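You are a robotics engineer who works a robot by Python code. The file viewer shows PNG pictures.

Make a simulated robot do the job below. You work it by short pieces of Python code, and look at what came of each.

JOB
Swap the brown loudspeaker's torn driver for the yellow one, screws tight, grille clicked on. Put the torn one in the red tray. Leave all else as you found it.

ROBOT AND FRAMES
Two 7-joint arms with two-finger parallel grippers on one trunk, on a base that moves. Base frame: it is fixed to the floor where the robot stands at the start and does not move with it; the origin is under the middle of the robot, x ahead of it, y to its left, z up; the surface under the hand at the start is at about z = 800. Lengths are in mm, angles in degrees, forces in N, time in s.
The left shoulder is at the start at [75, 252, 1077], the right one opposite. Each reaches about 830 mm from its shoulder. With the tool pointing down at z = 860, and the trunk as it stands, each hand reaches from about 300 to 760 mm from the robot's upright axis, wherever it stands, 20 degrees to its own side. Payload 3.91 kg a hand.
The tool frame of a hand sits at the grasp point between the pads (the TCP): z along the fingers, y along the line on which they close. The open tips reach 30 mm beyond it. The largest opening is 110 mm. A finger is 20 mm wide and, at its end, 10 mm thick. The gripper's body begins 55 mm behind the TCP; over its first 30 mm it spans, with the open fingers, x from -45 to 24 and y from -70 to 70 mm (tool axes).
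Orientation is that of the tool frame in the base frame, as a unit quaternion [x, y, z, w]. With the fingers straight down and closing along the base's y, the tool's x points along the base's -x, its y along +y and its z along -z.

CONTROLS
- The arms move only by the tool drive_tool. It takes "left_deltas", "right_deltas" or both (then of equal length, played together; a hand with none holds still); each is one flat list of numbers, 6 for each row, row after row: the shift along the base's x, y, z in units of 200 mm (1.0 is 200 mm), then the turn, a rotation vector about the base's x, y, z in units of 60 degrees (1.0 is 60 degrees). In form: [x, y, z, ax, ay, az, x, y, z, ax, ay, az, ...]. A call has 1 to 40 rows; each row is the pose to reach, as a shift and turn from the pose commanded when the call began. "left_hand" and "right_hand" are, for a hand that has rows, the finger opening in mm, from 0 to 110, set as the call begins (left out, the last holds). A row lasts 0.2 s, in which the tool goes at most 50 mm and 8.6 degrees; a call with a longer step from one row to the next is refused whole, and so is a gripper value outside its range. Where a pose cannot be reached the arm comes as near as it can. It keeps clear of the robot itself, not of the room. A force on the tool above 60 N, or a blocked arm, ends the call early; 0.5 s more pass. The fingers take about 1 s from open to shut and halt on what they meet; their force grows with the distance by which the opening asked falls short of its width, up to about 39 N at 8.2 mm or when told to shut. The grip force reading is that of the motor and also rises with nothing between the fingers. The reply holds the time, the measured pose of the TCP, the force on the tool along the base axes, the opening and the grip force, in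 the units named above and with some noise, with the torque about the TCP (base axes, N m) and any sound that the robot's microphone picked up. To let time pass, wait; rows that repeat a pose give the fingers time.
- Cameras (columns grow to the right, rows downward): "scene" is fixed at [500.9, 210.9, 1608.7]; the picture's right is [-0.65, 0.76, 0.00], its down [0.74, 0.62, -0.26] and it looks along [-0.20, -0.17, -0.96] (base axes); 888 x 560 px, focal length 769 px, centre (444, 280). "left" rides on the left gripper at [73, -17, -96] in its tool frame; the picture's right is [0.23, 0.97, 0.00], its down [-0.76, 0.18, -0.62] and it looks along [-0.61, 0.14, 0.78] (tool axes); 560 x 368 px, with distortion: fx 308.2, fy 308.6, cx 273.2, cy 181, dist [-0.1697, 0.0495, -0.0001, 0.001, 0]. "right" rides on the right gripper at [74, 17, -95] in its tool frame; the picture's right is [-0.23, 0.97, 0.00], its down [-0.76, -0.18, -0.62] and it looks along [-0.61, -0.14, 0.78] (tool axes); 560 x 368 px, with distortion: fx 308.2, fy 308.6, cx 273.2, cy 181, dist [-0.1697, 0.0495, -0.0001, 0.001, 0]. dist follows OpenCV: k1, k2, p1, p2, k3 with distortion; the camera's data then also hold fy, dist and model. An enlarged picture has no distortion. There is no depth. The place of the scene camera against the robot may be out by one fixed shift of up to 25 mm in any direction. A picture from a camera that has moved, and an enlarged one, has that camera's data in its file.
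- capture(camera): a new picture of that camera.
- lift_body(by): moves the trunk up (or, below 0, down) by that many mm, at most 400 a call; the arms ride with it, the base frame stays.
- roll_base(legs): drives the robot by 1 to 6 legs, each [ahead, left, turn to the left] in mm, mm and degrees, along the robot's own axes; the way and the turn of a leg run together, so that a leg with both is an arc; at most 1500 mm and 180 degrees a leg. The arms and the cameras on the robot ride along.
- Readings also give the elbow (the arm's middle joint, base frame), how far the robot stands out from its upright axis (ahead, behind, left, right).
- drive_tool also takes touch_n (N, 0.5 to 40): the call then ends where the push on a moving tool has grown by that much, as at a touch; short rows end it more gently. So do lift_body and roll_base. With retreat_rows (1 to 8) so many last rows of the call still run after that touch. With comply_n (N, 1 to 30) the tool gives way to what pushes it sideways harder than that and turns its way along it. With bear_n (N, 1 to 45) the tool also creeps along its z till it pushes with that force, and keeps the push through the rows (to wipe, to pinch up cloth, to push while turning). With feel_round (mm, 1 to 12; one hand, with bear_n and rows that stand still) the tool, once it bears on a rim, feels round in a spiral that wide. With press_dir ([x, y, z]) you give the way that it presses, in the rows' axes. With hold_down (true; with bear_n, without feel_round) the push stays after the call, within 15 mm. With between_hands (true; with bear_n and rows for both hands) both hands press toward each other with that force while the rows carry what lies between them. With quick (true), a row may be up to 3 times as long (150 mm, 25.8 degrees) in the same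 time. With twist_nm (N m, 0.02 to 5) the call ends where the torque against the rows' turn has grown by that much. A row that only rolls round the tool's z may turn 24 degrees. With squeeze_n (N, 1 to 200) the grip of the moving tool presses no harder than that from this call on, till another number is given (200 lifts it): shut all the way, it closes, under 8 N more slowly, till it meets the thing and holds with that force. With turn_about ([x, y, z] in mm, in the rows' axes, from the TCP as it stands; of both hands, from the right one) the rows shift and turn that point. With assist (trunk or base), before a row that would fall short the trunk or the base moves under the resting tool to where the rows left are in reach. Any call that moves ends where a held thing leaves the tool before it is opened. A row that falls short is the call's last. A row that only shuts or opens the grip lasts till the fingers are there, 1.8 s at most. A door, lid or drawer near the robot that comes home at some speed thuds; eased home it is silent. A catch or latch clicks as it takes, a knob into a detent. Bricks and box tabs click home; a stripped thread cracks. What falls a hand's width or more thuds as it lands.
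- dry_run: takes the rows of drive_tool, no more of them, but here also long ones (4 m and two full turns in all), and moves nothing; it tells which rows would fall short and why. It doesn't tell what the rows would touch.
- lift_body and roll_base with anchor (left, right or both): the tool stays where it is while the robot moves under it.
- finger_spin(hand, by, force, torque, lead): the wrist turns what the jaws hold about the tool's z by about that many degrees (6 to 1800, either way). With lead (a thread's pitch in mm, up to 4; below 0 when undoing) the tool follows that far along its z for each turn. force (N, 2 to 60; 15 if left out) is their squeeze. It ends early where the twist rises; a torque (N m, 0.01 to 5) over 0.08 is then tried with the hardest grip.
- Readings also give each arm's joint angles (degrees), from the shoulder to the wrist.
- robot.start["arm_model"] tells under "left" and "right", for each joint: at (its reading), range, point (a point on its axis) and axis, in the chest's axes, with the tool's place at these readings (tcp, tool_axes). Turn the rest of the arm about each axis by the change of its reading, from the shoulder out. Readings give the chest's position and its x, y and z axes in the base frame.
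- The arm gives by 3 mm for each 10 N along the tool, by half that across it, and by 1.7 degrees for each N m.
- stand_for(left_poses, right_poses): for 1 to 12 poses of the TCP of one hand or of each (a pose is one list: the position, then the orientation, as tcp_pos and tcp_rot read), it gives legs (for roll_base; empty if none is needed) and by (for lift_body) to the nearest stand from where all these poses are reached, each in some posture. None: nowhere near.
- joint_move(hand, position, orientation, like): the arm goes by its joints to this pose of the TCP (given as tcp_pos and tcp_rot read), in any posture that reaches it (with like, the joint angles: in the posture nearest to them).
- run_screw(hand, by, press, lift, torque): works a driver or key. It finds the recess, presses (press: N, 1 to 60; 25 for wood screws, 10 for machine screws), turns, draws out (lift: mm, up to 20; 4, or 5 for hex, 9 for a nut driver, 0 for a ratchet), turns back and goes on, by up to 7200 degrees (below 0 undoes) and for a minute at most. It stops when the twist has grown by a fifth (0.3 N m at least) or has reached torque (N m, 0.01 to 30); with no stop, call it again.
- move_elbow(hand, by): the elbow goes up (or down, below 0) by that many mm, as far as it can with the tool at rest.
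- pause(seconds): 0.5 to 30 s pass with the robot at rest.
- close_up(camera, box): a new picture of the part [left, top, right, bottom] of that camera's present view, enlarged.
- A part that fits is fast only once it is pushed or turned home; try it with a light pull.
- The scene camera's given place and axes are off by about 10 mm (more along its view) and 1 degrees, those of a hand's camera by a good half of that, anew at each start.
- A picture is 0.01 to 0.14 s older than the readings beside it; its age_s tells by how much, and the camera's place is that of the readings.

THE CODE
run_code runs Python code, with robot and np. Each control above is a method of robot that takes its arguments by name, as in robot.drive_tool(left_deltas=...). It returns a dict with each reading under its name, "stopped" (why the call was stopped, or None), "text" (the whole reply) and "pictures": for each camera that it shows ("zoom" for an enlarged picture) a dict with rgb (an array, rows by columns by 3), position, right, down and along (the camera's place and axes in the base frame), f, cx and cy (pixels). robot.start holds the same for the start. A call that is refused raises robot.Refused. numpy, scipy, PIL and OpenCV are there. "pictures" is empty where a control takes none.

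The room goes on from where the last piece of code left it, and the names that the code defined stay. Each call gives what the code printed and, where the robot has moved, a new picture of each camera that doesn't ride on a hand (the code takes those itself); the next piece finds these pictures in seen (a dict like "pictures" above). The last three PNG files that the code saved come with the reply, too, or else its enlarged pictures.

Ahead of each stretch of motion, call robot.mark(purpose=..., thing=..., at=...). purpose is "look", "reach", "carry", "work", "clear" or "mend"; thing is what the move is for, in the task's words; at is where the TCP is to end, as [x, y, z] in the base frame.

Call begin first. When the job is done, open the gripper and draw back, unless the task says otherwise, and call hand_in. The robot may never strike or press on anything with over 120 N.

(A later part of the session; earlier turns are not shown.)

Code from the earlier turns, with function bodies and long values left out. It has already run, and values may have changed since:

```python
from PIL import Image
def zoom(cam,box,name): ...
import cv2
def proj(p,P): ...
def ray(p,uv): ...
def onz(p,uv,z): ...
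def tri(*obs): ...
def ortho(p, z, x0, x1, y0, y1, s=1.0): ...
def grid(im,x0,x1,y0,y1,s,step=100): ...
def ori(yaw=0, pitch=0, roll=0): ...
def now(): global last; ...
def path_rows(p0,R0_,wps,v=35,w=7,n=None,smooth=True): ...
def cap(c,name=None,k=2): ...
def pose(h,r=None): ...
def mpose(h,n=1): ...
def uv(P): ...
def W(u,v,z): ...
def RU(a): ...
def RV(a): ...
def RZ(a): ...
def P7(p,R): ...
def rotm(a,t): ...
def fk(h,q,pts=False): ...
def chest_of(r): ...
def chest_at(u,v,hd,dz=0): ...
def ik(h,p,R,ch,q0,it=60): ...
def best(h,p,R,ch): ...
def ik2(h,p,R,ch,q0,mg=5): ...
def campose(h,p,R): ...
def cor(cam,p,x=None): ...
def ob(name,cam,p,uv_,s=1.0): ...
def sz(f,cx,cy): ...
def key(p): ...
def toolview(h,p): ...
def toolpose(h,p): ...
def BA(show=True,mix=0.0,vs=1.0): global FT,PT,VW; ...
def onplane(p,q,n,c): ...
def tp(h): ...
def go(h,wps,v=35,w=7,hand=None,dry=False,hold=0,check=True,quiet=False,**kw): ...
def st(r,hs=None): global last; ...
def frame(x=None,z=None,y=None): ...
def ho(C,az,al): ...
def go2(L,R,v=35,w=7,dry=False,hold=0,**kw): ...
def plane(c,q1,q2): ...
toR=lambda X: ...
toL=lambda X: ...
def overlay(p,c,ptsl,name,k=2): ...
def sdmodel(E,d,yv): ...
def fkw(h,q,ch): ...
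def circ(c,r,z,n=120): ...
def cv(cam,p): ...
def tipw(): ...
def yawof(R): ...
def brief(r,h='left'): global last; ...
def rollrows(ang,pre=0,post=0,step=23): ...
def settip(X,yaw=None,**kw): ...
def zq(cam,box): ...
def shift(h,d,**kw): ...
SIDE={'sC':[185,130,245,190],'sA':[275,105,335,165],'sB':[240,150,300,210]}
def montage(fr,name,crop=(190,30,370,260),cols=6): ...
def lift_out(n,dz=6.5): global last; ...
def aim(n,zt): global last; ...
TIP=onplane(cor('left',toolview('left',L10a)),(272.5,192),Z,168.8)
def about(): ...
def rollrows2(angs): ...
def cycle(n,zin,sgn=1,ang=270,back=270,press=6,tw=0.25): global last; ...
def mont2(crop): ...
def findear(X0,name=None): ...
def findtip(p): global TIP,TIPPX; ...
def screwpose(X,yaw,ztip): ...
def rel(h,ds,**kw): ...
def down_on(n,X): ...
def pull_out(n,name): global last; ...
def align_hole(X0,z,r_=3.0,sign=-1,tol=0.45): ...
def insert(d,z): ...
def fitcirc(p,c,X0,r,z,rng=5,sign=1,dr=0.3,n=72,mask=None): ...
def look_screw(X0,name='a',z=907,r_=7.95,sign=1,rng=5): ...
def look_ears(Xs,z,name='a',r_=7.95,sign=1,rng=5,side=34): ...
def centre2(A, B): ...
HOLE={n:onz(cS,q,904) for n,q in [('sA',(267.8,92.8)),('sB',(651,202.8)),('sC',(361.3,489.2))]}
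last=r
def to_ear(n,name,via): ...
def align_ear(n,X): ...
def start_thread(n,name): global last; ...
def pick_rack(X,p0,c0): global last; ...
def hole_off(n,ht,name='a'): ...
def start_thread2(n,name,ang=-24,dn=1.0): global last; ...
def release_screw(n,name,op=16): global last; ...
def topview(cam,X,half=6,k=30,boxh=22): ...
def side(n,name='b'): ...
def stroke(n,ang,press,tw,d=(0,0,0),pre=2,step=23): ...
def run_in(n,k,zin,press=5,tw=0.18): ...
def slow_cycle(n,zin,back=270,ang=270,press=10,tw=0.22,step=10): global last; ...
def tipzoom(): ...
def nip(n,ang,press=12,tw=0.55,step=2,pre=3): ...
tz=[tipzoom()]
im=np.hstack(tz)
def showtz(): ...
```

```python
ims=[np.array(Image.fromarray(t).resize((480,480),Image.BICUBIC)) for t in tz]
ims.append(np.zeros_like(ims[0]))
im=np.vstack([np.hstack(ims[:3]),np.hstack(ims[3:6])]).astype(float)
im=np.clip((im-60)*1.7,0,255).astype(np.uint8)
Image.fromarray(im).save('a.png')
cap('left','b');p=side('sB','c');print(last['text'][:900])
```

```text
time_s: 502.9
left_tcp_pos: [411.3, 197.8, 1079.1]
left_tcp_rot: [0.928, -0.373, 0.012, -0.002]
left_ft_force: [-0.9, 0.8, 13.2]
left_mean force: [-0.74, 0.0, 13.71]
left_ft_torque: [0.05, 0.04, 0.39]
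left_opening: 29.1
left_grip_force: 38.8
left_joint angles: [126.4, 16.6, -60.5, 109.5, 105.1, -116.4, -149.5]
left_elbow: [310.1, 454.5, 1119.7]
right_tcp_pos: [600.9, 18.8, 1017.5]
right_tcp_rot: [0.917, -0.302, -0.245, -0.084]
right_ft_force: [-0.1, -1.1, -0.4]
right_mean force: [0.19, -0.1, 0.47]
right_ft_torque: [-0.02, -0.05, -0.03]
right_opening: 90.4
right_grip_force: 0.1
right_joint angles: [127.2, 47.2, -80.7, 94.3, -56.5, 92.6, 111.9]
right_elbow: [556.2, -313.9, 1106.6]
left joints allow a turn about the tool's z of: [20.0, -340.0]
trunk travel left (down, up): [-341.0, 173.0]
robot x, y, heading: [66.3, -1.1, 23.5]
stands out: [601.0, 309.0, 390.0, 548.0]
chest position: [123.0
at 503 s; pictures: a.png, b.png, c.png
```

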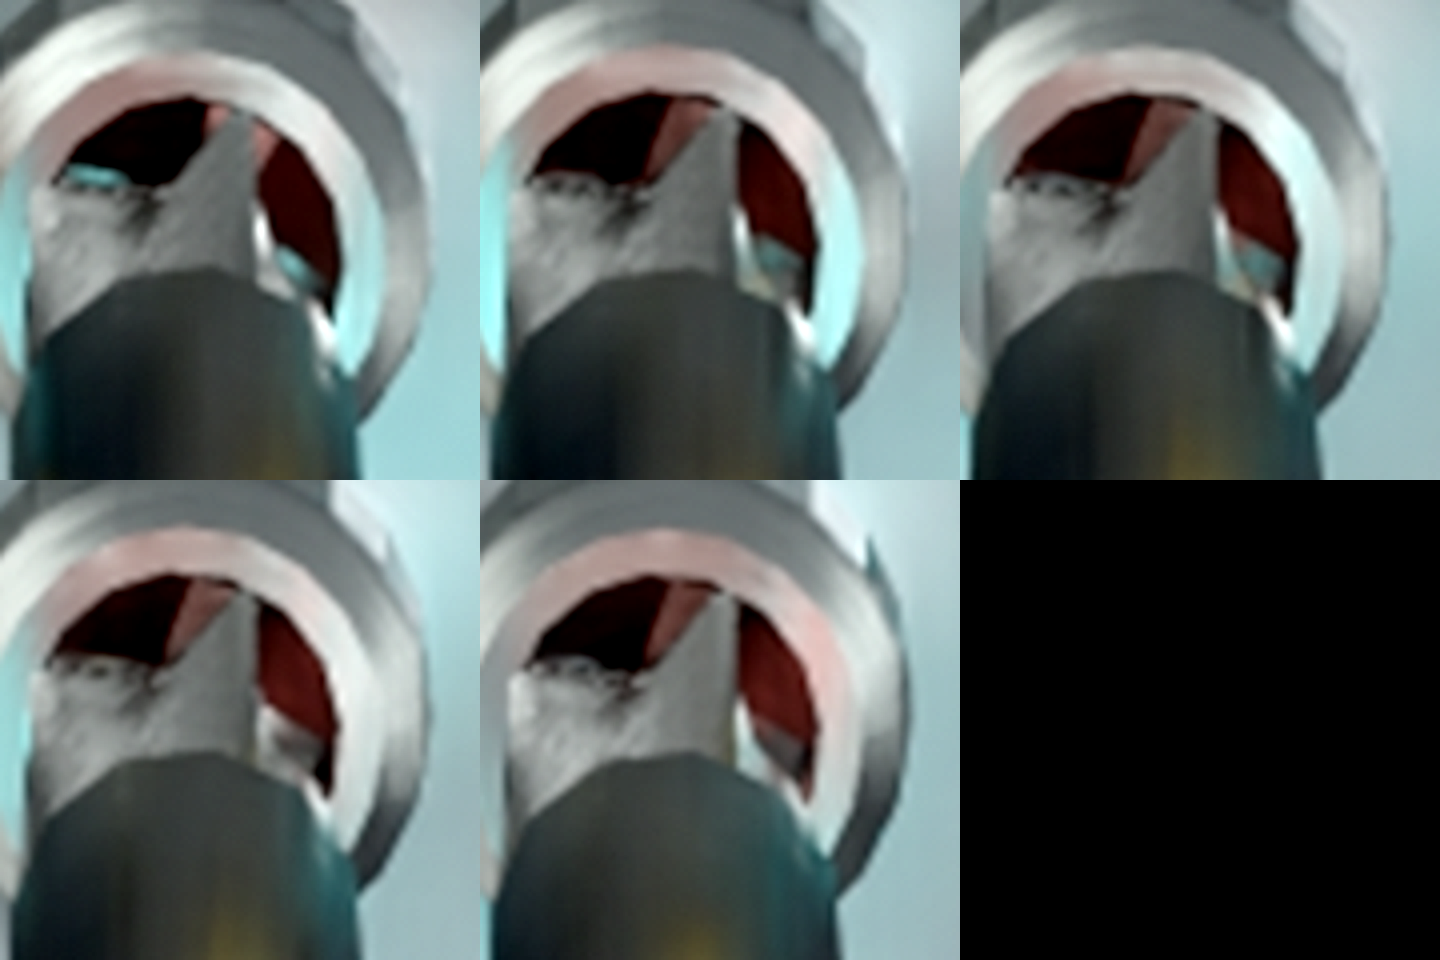

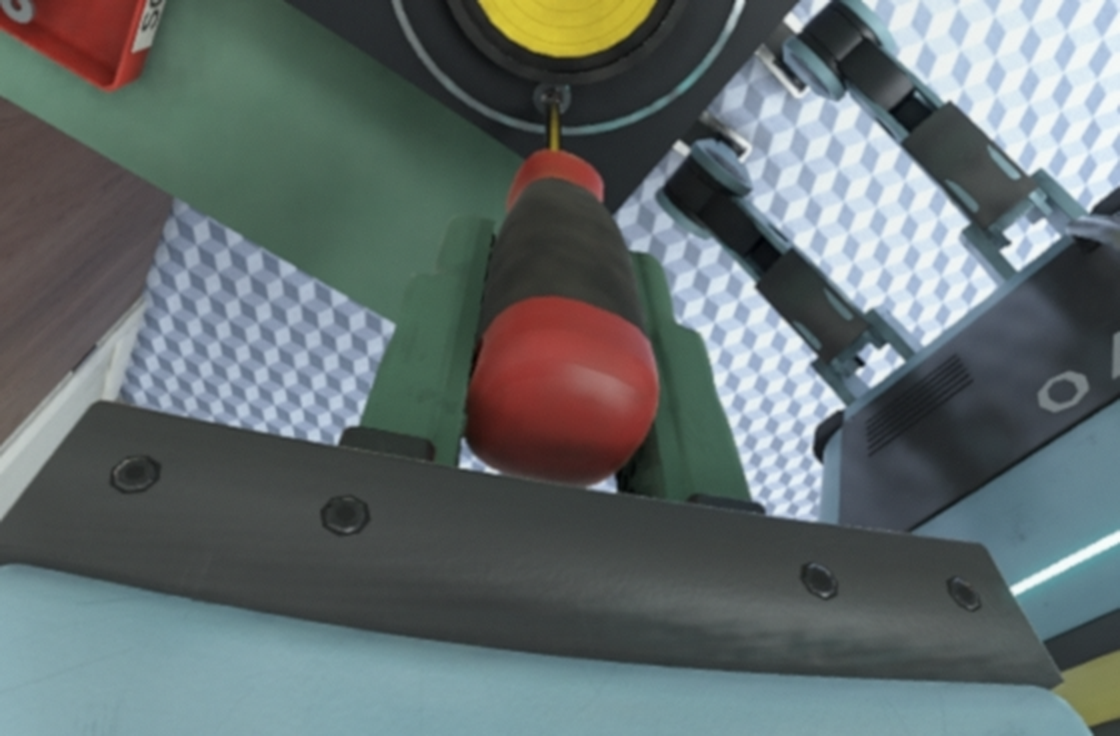

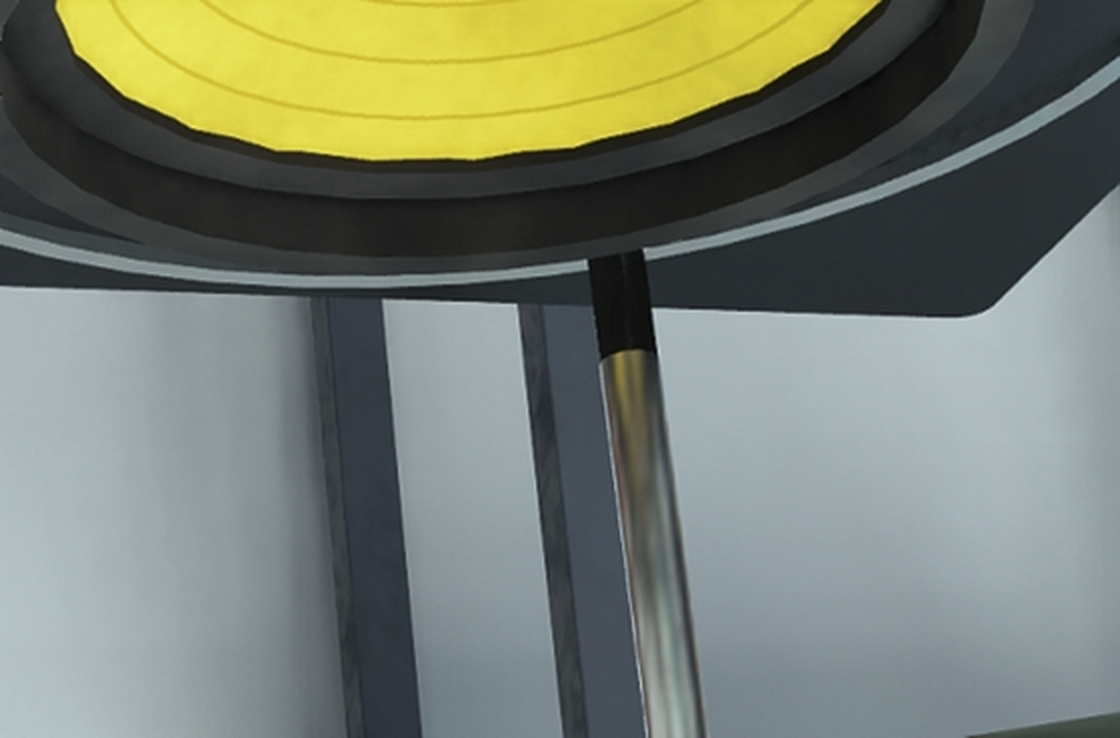

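```python
lift_out('sB',10)
last=robot.drive_tool(left_deltas=rollrows(185),turn_about=about())
off=aim('sB',912);print('aim',uv(off),'q',last['left_joint angles'],yawof(tp('left')[1]))
r=nip('sB',60,press=14,tw=0.55,step=4,pre=3);showtz()
```

```text
aim [-0.4 -0.4  6. ] q [153.9, 21.8, -91.4, 107.4, 121.6, -90.6, 22.2] -39.96437741890992
t=508.7 tip [459.1  15.9 908.8] lean [ 0.4 -0.5] q7 10.8 F [-1.1, 0.3, -0.6] T [0.04, 0.15, 0.04] op 29.1 ['stopped in row 7 (left hand): the torque grew by the amount asked; the commanded pose is now the measured one']
   torque about bit [-0.01 -0.04  0.04] yaw -52.9
at 509 s; pictures: scene, a.png
```

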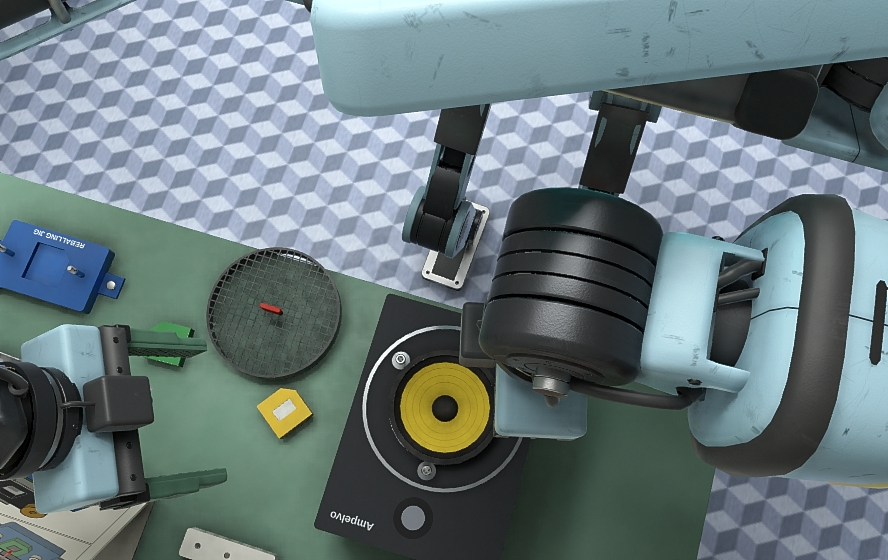

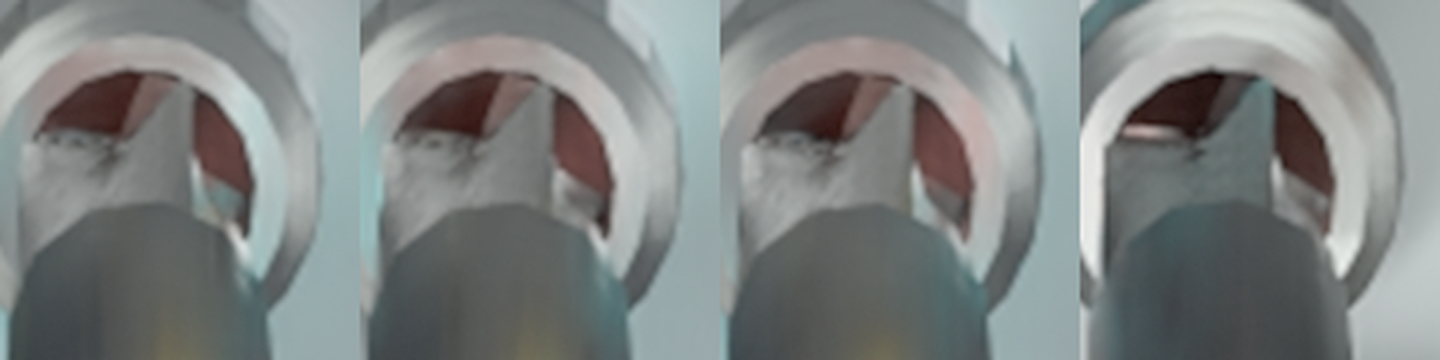

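```python
a=topview('scene',np.r_[HOLE['sA'][:2],915.2],half=8)
b=topview('scene',np.r_[HOLE['sC'][:2],915.2],half=8)
Image.fromarray(np.hstack([a,b])).save('a.png')
p=side('sA','b');p=side('sC','c')
```

```text
at 509 s; pictures: a.png, b.png, c.png
```

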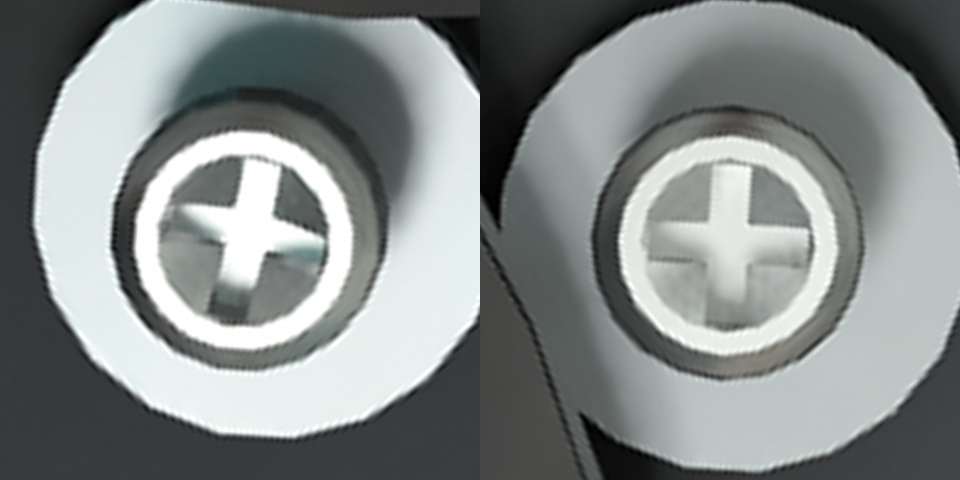

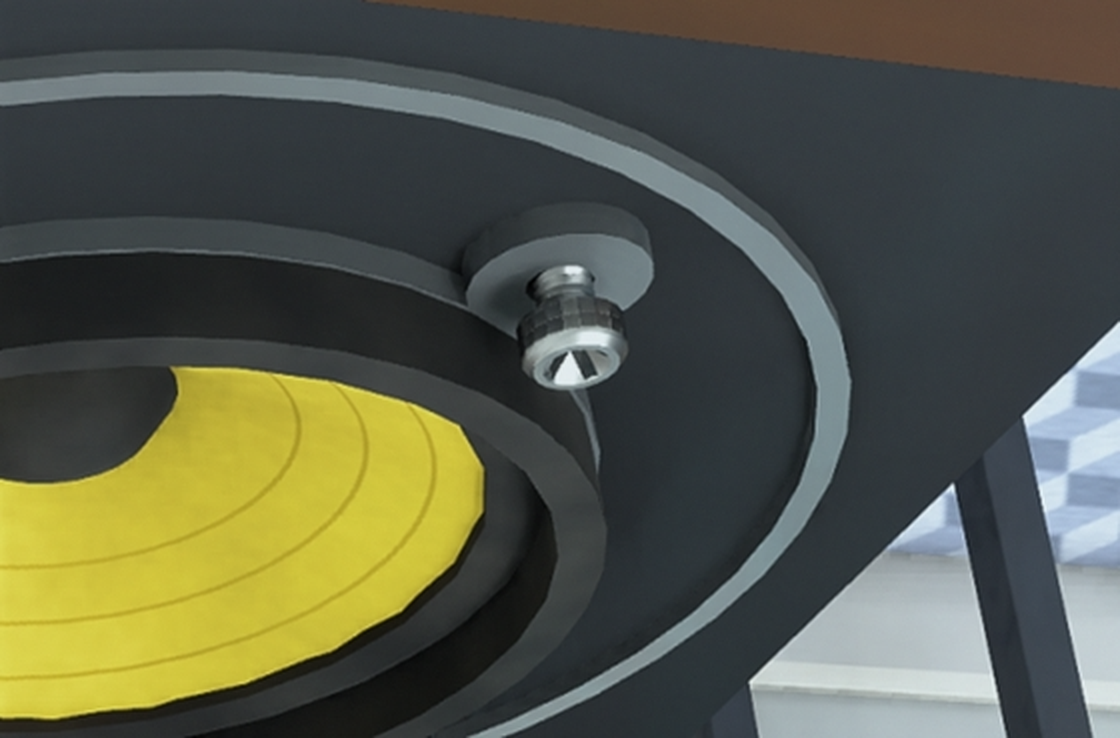

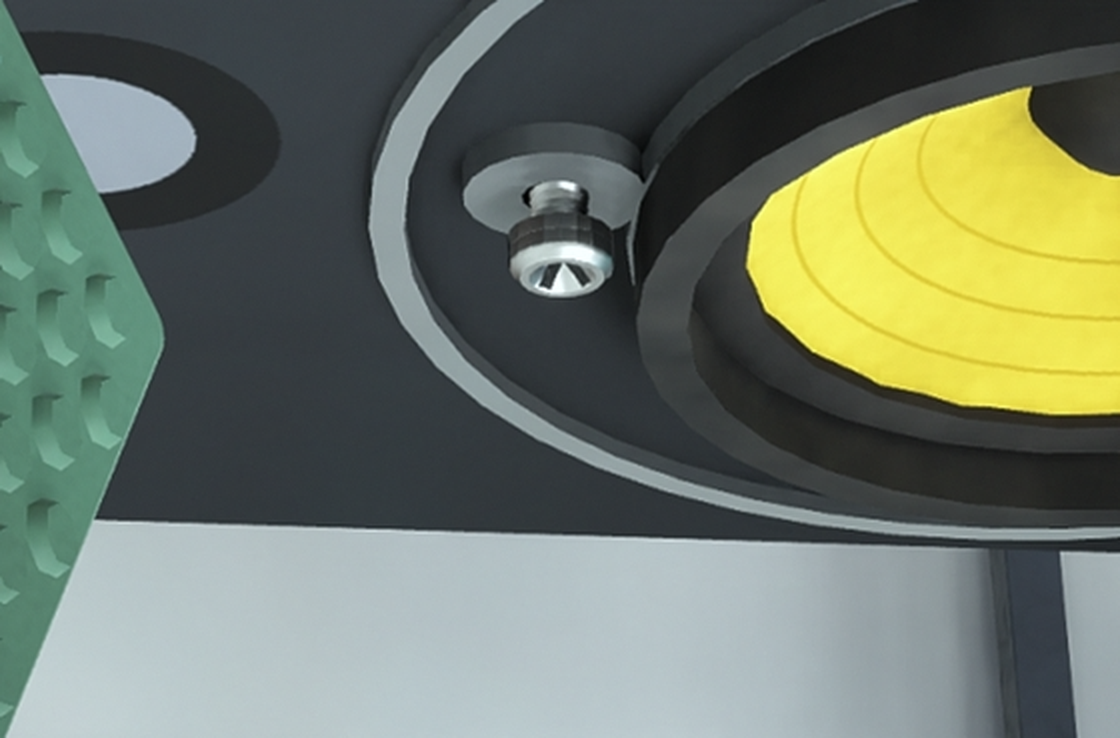

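```python
def next_screw(n,yaw,name):
    global off
    T,p,R=tipw();y0=yawof(R);Rl=ori(yaw);Pl=np.r_[HOLE[n][:2],922]-Rl.apply(TIP)
    robot.mark(purpose='carry',thing='screwdriver',at=Pl.tolist())
    dy=(yaw-y0)%360
    go('left',[(p+[0,0,10],R),(p+[0,0,22],ori(y0+4)),((p+Pl)/2+[0,0,18],ori(y0+dy/2)),(Pl+[0,0,8],ori(yaw-4)),(Pl,Rl)],v=14,w=8)
    robot.mark(purpose='work',thing=name,at=(Pl-[0,0,13]).tolist())
    off=aim(n,916.5);print(uv(off));brief(last)
    X,s=findear(PT[n],'a');side(n)
next_screw('sA',90,'near right screw');print(last['left_joint angles'])
```

```text
t=513.4 stopped=None
left: cam-uv [ 462.6  -81.7 1090.2] z [  -0.5   -0.1 -100. ] read [456.8, 107.3, 1090.7] F [-0.4, -0.2, -1.8] T [-0.01, 0.03, -0.04] open 29.1 grip 39.4 J [154.9, 5.1, -91.9, 91.7, 123.9, -90.2, 152.7]
  > left joints allow a turn about the tool's z of: [330.0, -30.0]
[ 0.2  0.7 10.2]
t=514.1 tip [462.4 -83.6 917.2] lean [-0.2 -0. ] q7 152.8 F [0.5, -0.7, 0.0] T [-0.02, 0.01, 0.03] op 29.1 []
(array([271.5, 178.5]), np.float64(1.11)) [  3.9  -0.3 168.8]
[154.5, 5.4, -92.2, 92.3, 123.5, -89.8, 152.8]
at 514 s; pictures: scene, a.png, b.png
```

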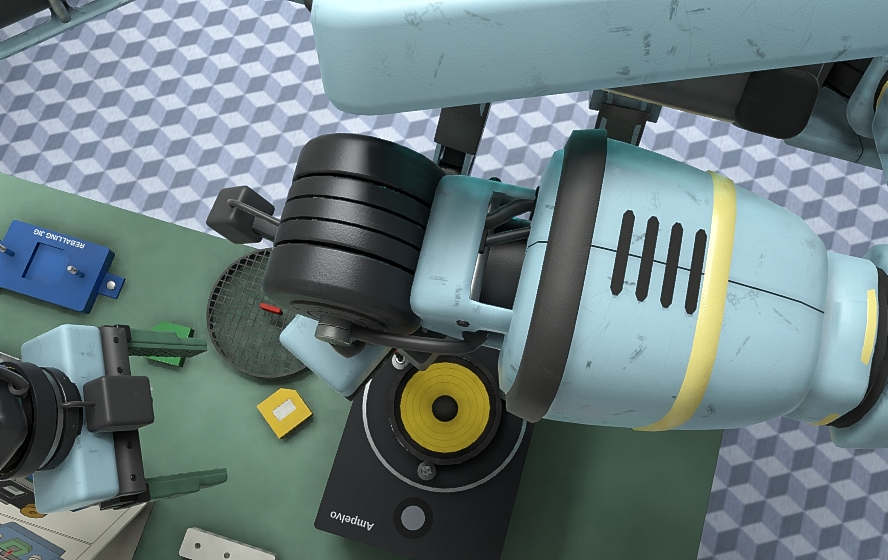

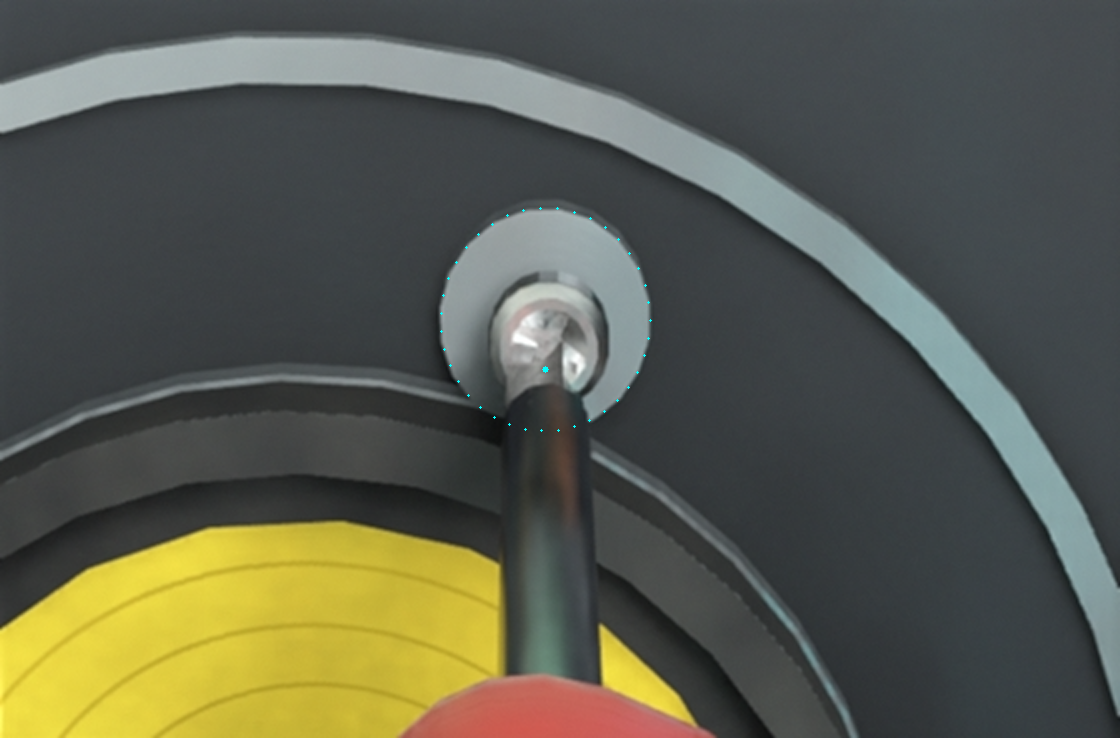

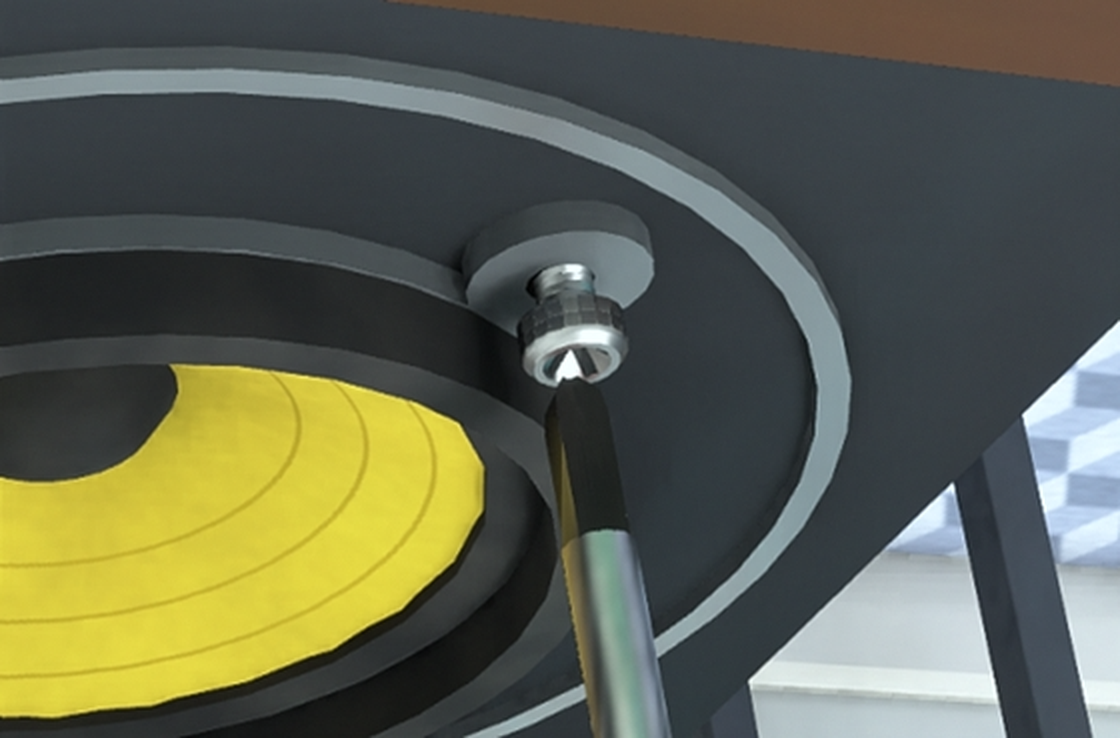

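```python
seated=[zq('right',SIDE['sA'])['rgb']]
r=stroke('sA',295,4,0.2,d=np.r_[-0.6*off[:2],0],pre=3)
seated.append(zq('right',SIDE['sA'])['rgb']);frames=list(seated);mont2((225,90,345,290));print(yawof(tp('left')[1]))
```

```text
t=518.6 tip [461.4 -84.3 911.8] lean [-0.  0.] q7 -130.9 F [1.6, 0.2, 2.5] T [0.05, -0.23, -0.01] op 29.1 []
(array([274., 178.]), np.float64(1.4)) [  4.1   0.  168.8]
   seat [-0.4 -0.3  4.8]
154.4550094826173
at 519 s; pictures: scene, a.png, m.png
```

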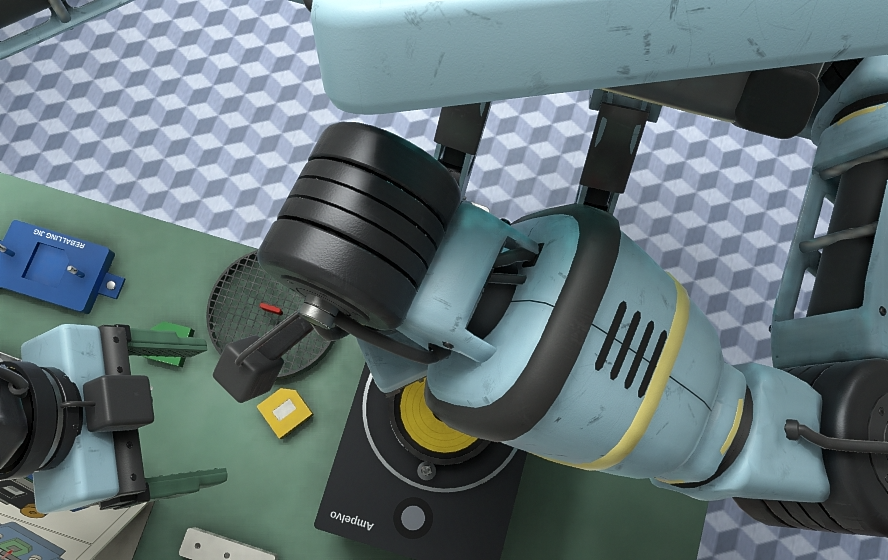

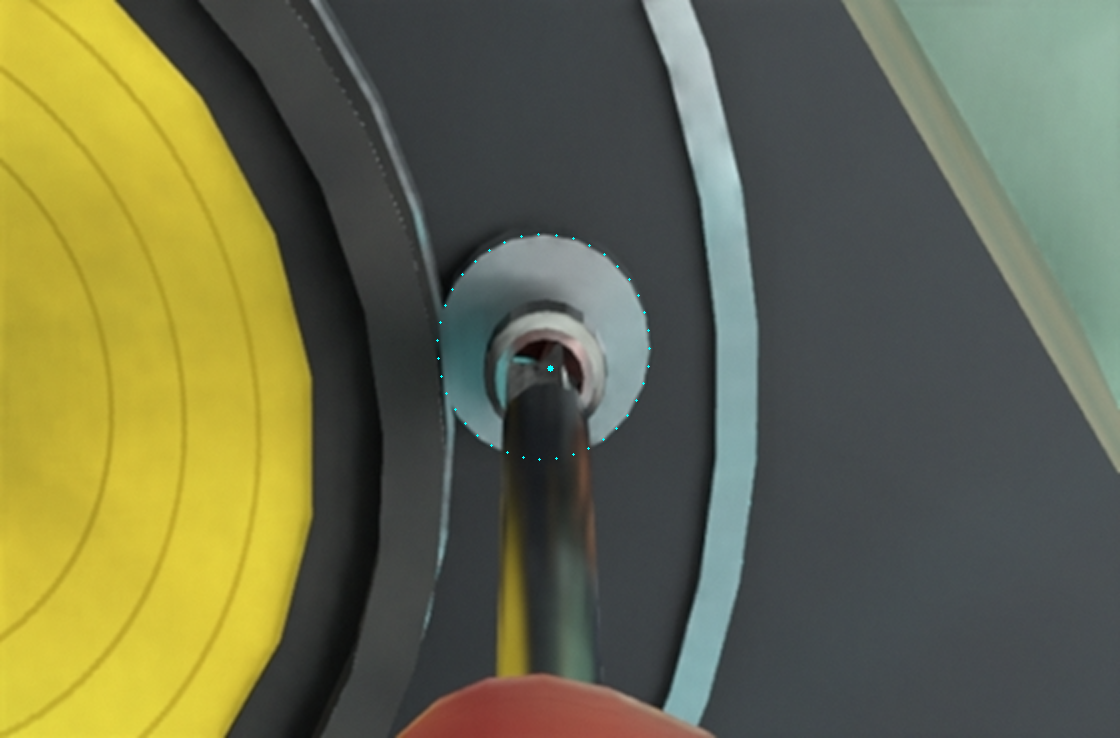

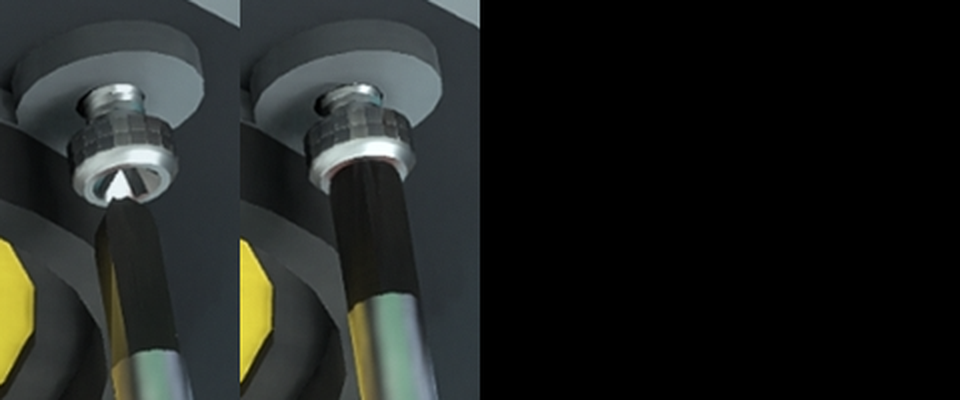

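```python
frames=[]
zin=run_in('sA',5,912.0)
frames=list(seated);mont2((225,90,345,290));X,s=findear(PT['sA'],'a');print(zin,yawof(tp('left')[1]))
```

```text
t=526.6 tip [460.9 -82.7 911.2] lean [-0.5  0.3] q7 -131.1 F [0.4, 1.5, 2.6] T [0.16, -0.17, -0.01] op 29.1 []
   aim [-0.4 -0.1  8.2] seat [-0.3 -0.3  4.2]
t=534.9 tip [461.5 -84.2 911.6] lean [-0.6 -0.3] q7 -131.0 F [0.6, 0.5, 6.0] T [-0.08, -0.09, 0.03] op 29.1 []
   aim [0.4 0.6 7.4] seat [-0.2 -0.4  4.6]
t=543.0 tip [461.2 -83.4 910.6] lean [-0.8 -0.3] q7 -131.0 F [0.9, 0.3, 3.8] T [0.09, -0.1, 0.03] op 29.1 []
   aim [0.3 0.1 7.9] seat [-0.4 -0.3  3.6]
t=551.2 tip [462.  -82.4 909.5] lean [-0.7  0. ] q7 -131.6 F [-1.4, 0.4, 5.5] T [0.06, 0.09, 0.0] op 29.1 []
   aim [ 0.9 -0.3  6.5] seat [-0.4 -0.2  2.5]
t=559.3 tip [461.5 -82.9 909.1] lean [-0.8 -0.2] q7 -131.1 F [0.4, 1.4, 3.1] T [0.12, -0.18, -0.03] op 29.1 []
   aim [0.4 0.7 6.3] seat [-0.5 -0.1  2.1]
(array([273.5, 178.5]), np.float64(1.5)) [ 4.000e+00 -1.000e-01  1.688e+02]
909.1184701288246 154.68240240624672
at 559 s; pictures: scene, m.png, a.png
```

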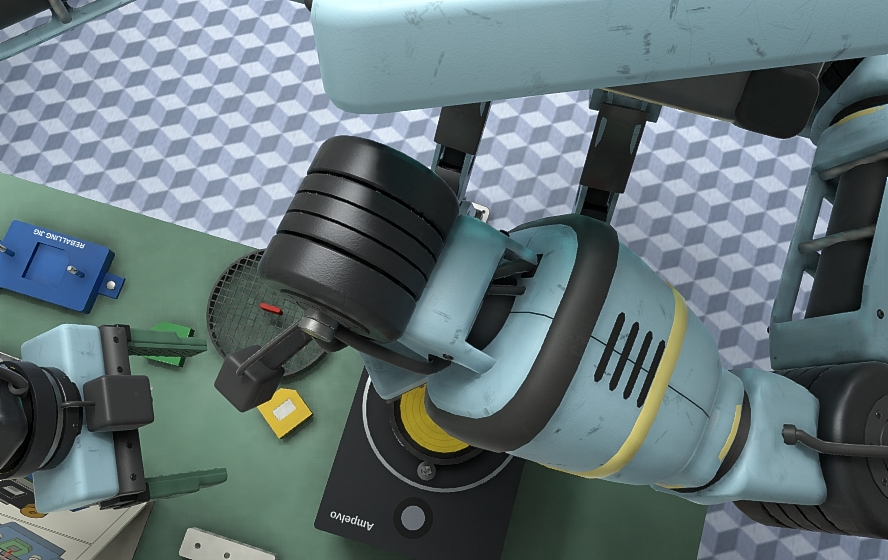

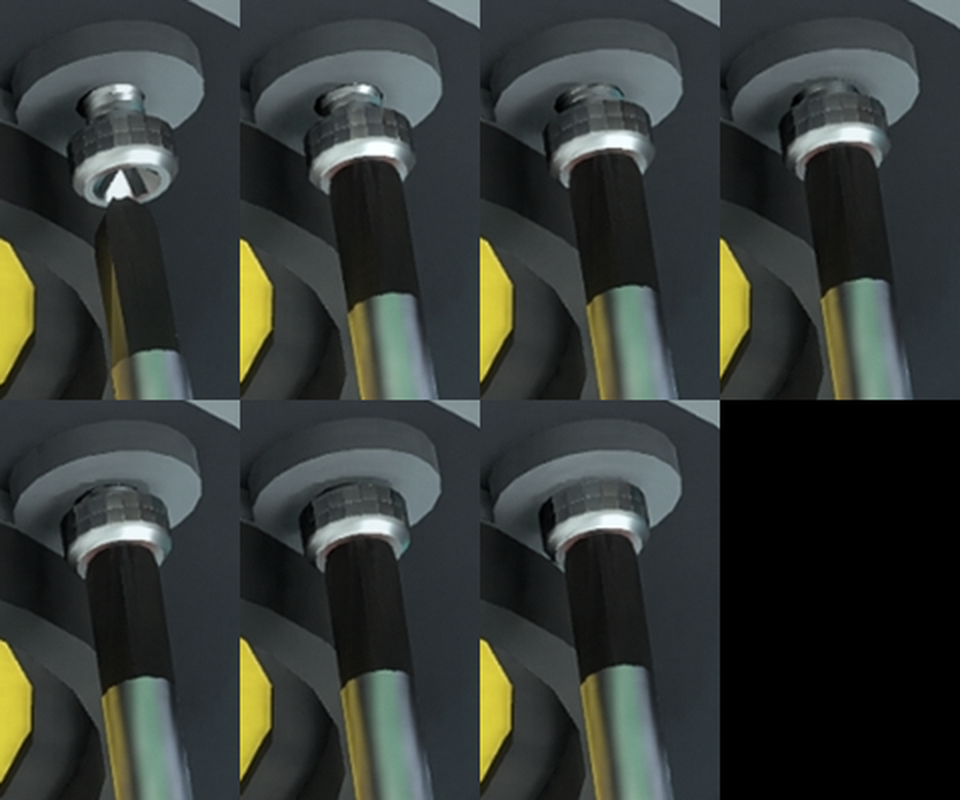

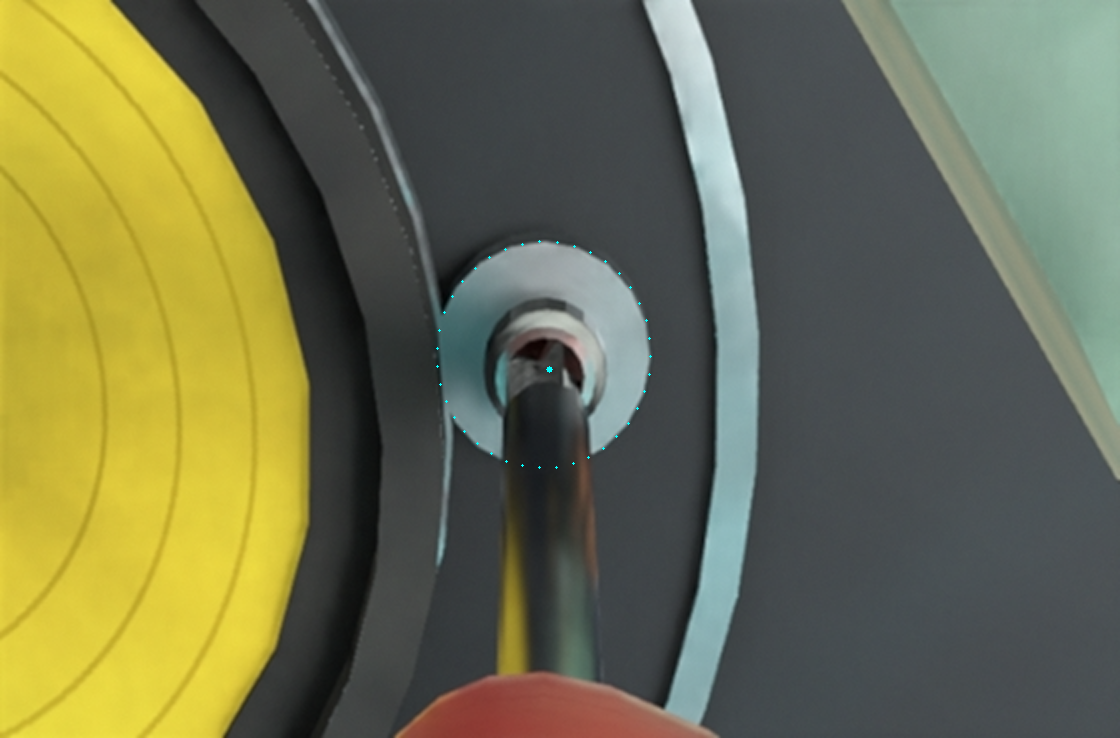

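```python
def final_stroke(n,zin,fast=135,tot=280,tw=0.55):
    global last
    lift_out(n,8.5)
    last=robot.drive_tool(left_deltas=rollrows(270),turn_about=about())
    off=aim(n,zin+3.5);y0=yawof(tp('left')[1]);print('aim',uv(off),'q7',last['left_joint angles'][6],y0)
    angs=[0,0]+list(np.linspace(0,fast,8)[1:])+list(np.arange(fast+5,tot+1,5))
    r=robot.drive_tool(left_deltas=rollrows2([-a for a in angs[:40]]),bear_n=13,turn_about=about(),twist_nm=tw);brief(r)
    print('turned',(y0-yawof(tp('left')[1]))%360)
    X,s=findear(PT[n],'a');print('seat',uv(tipw()[0]-X));seated.append(zq('right',SIDE[n])['rgb']);return r
r=final_stroke('sA',zin);side('sA');
```

```text
t=563.4 tip [461.6 -83.9 912.8] lean [ 0.1 -0.4] q7 125.7 F [-0.3, -0.2, -0.9] T [0.04, -0.01, 0.0] op 29.1 []
aim [ 0.3 -0.4  5.8] q7 125.7 64.75770127090409
t=571.6 tip [462.1 -83.1 909.5] lean [ 0.4 -0.5] q7 -140.0 F [0.5, 1.0, 10.7] T [0.2, -0.18, 0.02] op 29.1 []
turned 279.76683628051234
(array([273. , 177.5]), np.float64(1.69)) [  4.1  -0.2 168.8]
seat [-0.2 -0.3  2.5]
at 572 s; pictures: scene, a.png, b.png
```

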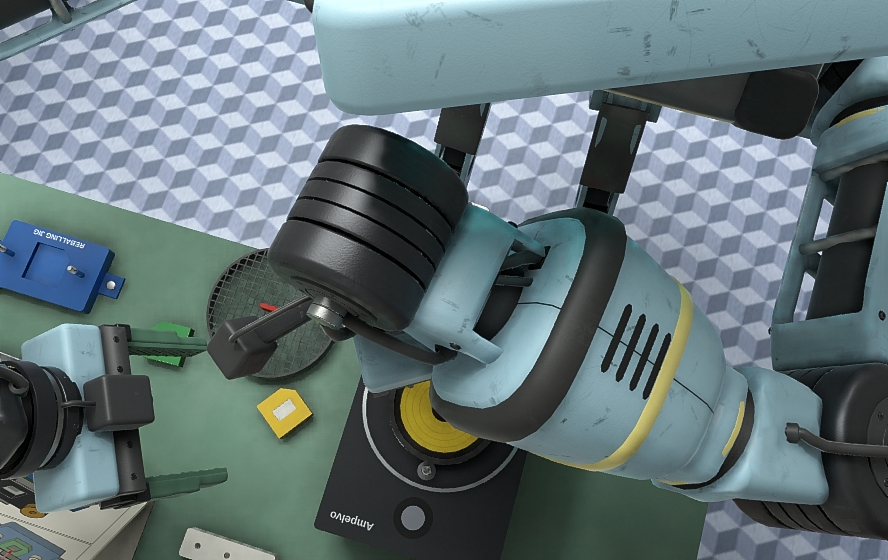

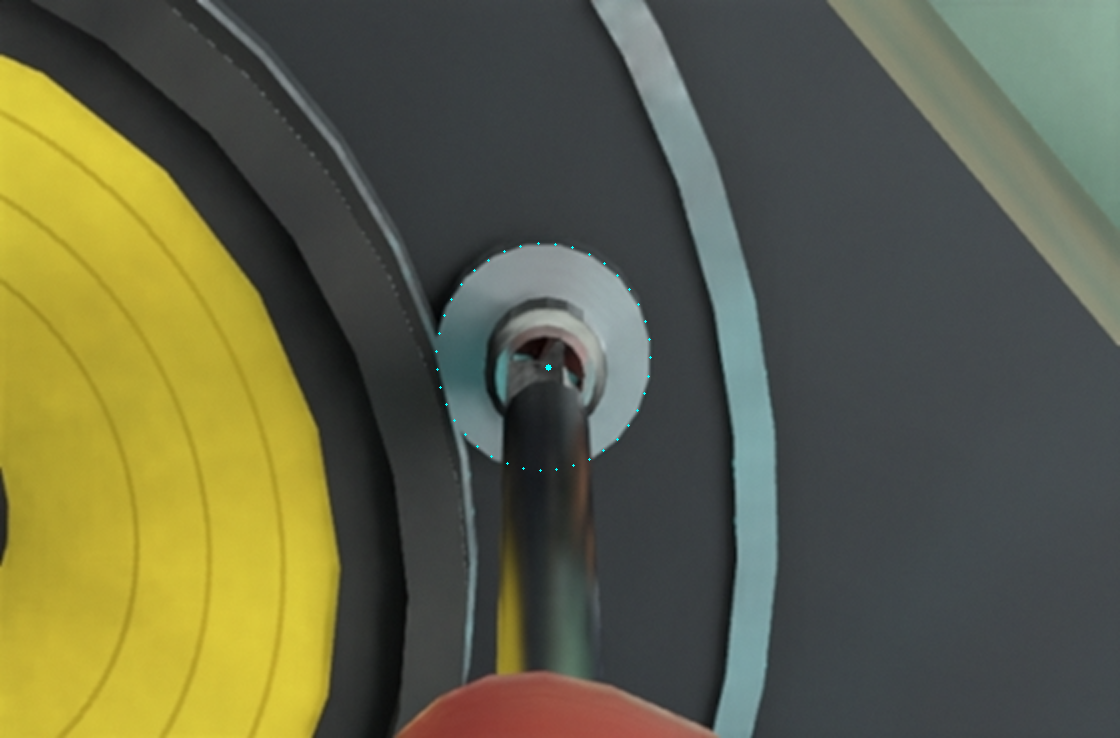

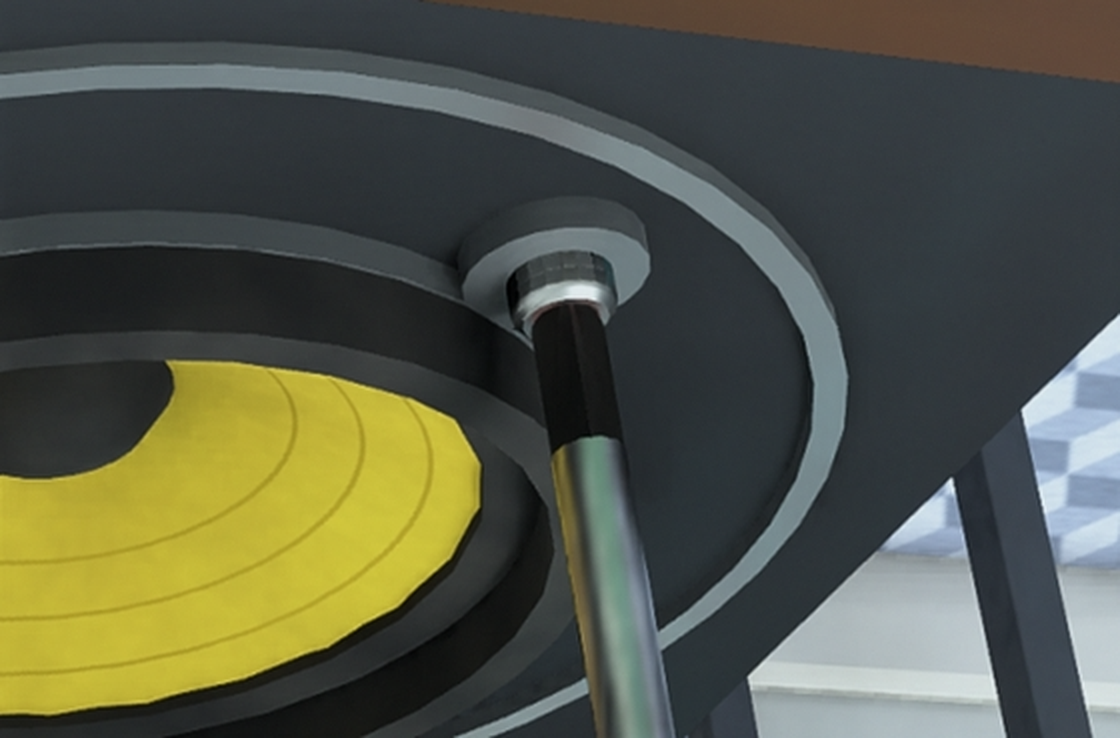

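```python
p=zq('right',SIDE['sA']);c=cor('right',p)
q1=proj(c,np.r_[HOLE['sA'][:2],911])[0];q2=proj(c,np.r_[HOLE['sA'][:2],912])[0];sc=np.linalg.norm(q2-q1);print('px/mm',sc)
def match(a,b,box,m=25):
    x0,y0,x1,y1=box;T=a[y0:y1,x0:x1];S=b[max(0,y0-m):y1+m,x0-m:x1+m]
    T=cv2.resize(T,None,fx=4,fy=4,interpolation=cv2.INTER_CUBIC);S=cv2.resize(S,None,fx=4,fy=4,interpolation=cv2.INTER_CUBIC)
    r=cv2.matchTemplate(S,T,cv2.TM_CCOEFF_NORMED);_,mx,_,loc=cv2.minMaxLoc(r)
    return np.array(loc)/4-[m,min(m,y0)],mx
ref=seated[-1];prev=None
for f in seated:
    a,m1=match(ref,f,(290,45,420,110));b,m2=match(ref,f,(262,135,305,151));h=(b-a)[1]/sc
    print(a,b,round(m1,2),round(m2,2),'height above now',round(h,2),None if prev is None else round(prev-h,2));prev=h
print(last['text'])
ims=[zq('right',[295,120,315,140])['rgb'].astype(float) for i in range(6)]
im=np.mean(ims,0);im=(255*(im/255)**0.7).astype(np.uint8)[100:260,160:400]
Image.fromarray(im).resize((1200,800),Image.LANCZOS).save('a.png')
```

```text
px/mm 5.206860112486502
[2. 2.] [ 5.   22.25] 1.0 0.97 height above now 3.89 None
[1.25 1.75] [ 3.75 18.25] 1.0 0.98 height above now 3.17 0.72
[1. 1.] [ 3.5 14.5] 1.0 0.98 height above now 2.59 0.58
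[-0.25  0.75] [ 1.25 11.  ] 1.0 0.99 height above now 1.97 0.62
[0.75 2.  ] [ 2.   10.25] 1.0 0.99 height above now 1.58 0.38
[0.25 0.75] [1.5 7. ] 1.0 0.99 height above now 1.2 0.38
[0.75 1.5 ] [1.   4.75] 1.0 0.99 height above now 0.62 0.58
[0. 0.] [0. 0.] 1.0 1.0 height above now 0.0 0.62
time_s: 571.6
left_tcp_pos: [452.6, 107.0, 1079.4]
left_tcp_rot: [0.954, -0.3, 0.006, 0.002]
left_ft_force: [0.5, 1.0, 10.7]
left_ft_torque: [0.2, -0.18, 0.02]
left_opening: 29.1
left_grip_force: 38.7
left_joint angles: [127.2, -0.2, -62.4, 94.7, 98.6, -116.3, -140.0]
left_elbow: [351.1, 366.3, 1127.9]
right_tcp_pos: [601.0, 19.7, 1016.9]
right_tcp_rot: [0.918, -0.302, -0.245, -0.083]
right_ft_force: [0.2, 0.0, 1.4]
right_ft_torque: [0.02, -0.03, 0.0]
right_opening: 90.4
right_grip_force: 0.0
right_joint angles: [127.0, 47.1, -80.4, 94.3, -56.7, 92.7, 112.0]
right_elbow: [552.8, -311.3, 1105.1]
left joints allow a turn about the tool's z of: [30.0, -330.0]
trunk travel left (down, up): [-342.0, 173.0]
robot x, y, heading: [66.3, -1.1, 23.5]
stands out: [602.0, 309.0, 317.0, 548.0]
chest position: [122.5, 22.5, 1088.5]
chest axes: [[0.7849, 0.3383, -0.5192], [-0.3959, 0.9183, -0.0001], [0.4767, 0.2056, 0.8547]]
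at 572 s; pictures: a.png
```

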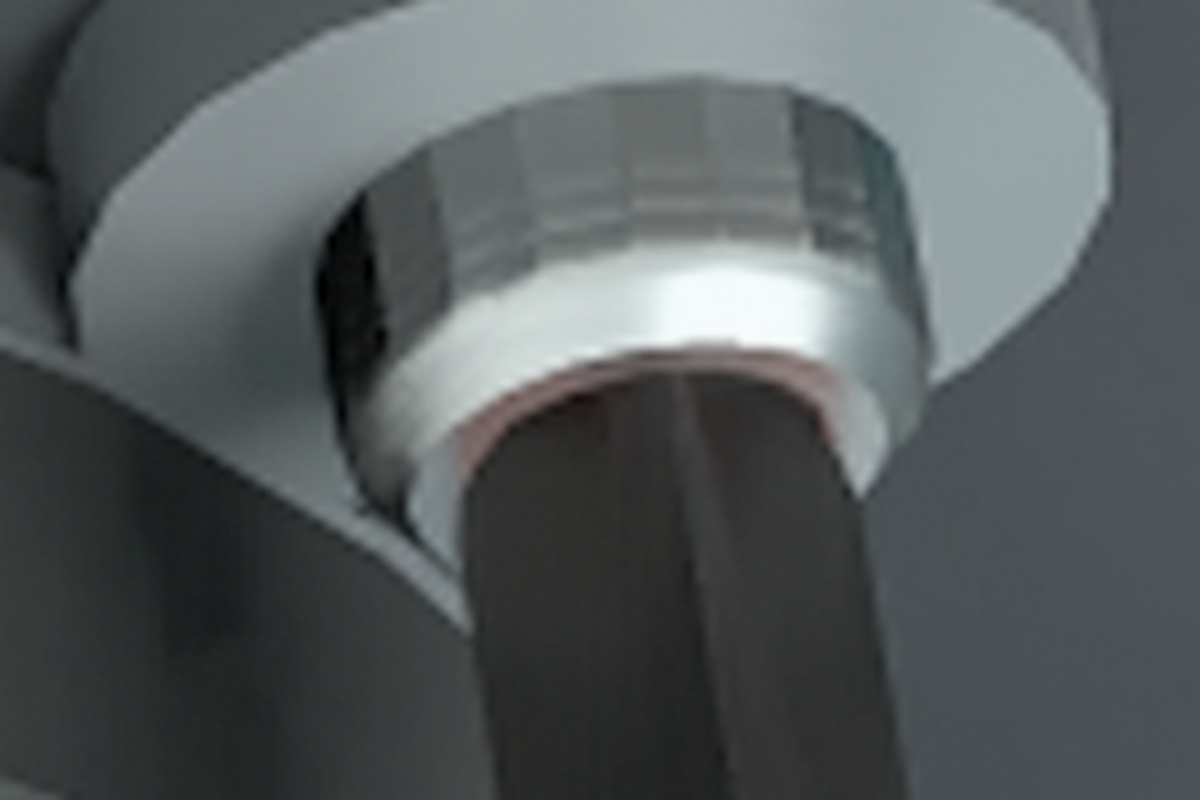

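```python
def final_stroke(n,zin,back=270,fast=135,tot=280,tw=0.55):
    global last
    lift_out(n,5.5+0.35*max(0,last['left_ft_force'][2])+0.7)
    last=robot.drive_tool(left_deltas=rollrows(back),turn_about=about())
    off=aim(n,zin+3.5);y0=yawof(tp('left')[1]);print('aim',uv(off),'q7',last['left_joint angles'][6],y0)
    angs=[0,0,0]+list(np.linspace(0,fast,int(np.ceil(fast/20))+1)[1:])+list(np.arange(fast+5,tot+1,5))
    r=robot.drive_tool(left_deltas=rollrows2([-a for a in angs[:40]]),bear_n=13,turn_about=about(),twist_nm=tw);brief(r)
    print('turned',(y0-yawof(tp('left')[1]))%360)
    X,s=findear(PT[n],'a');print('seat',uv(tipw()[0]-X));seated.append(zq('right',SIDE[n])['rgb']);return r
r=final_stroke('sA',908.7,back=186,fast=45,tot=190);side('sA');
```

```text
aim [0.1 0.5 8. ] q7 34.0 -29.031624261879433
t=583.2 tip [460.9 -82.1 909.5] lean [ 0.  -1.1] q7 -85.0 F [0.1, 0.5, 0.0] T [-0.01, -0.02, -0.01] op 29.1 ['stopped in row 24 (left hand): the torque grew by the amount asked; the commanded pose is now the measured one']
turned 128.708290490568
(array([271. , 176.5]), np.float64(2.07)) [  4.2  -0.5 168.8]
seat [0.1 0.2 2.5]
at 583 s; pictures: scene, a.png, b.png
```

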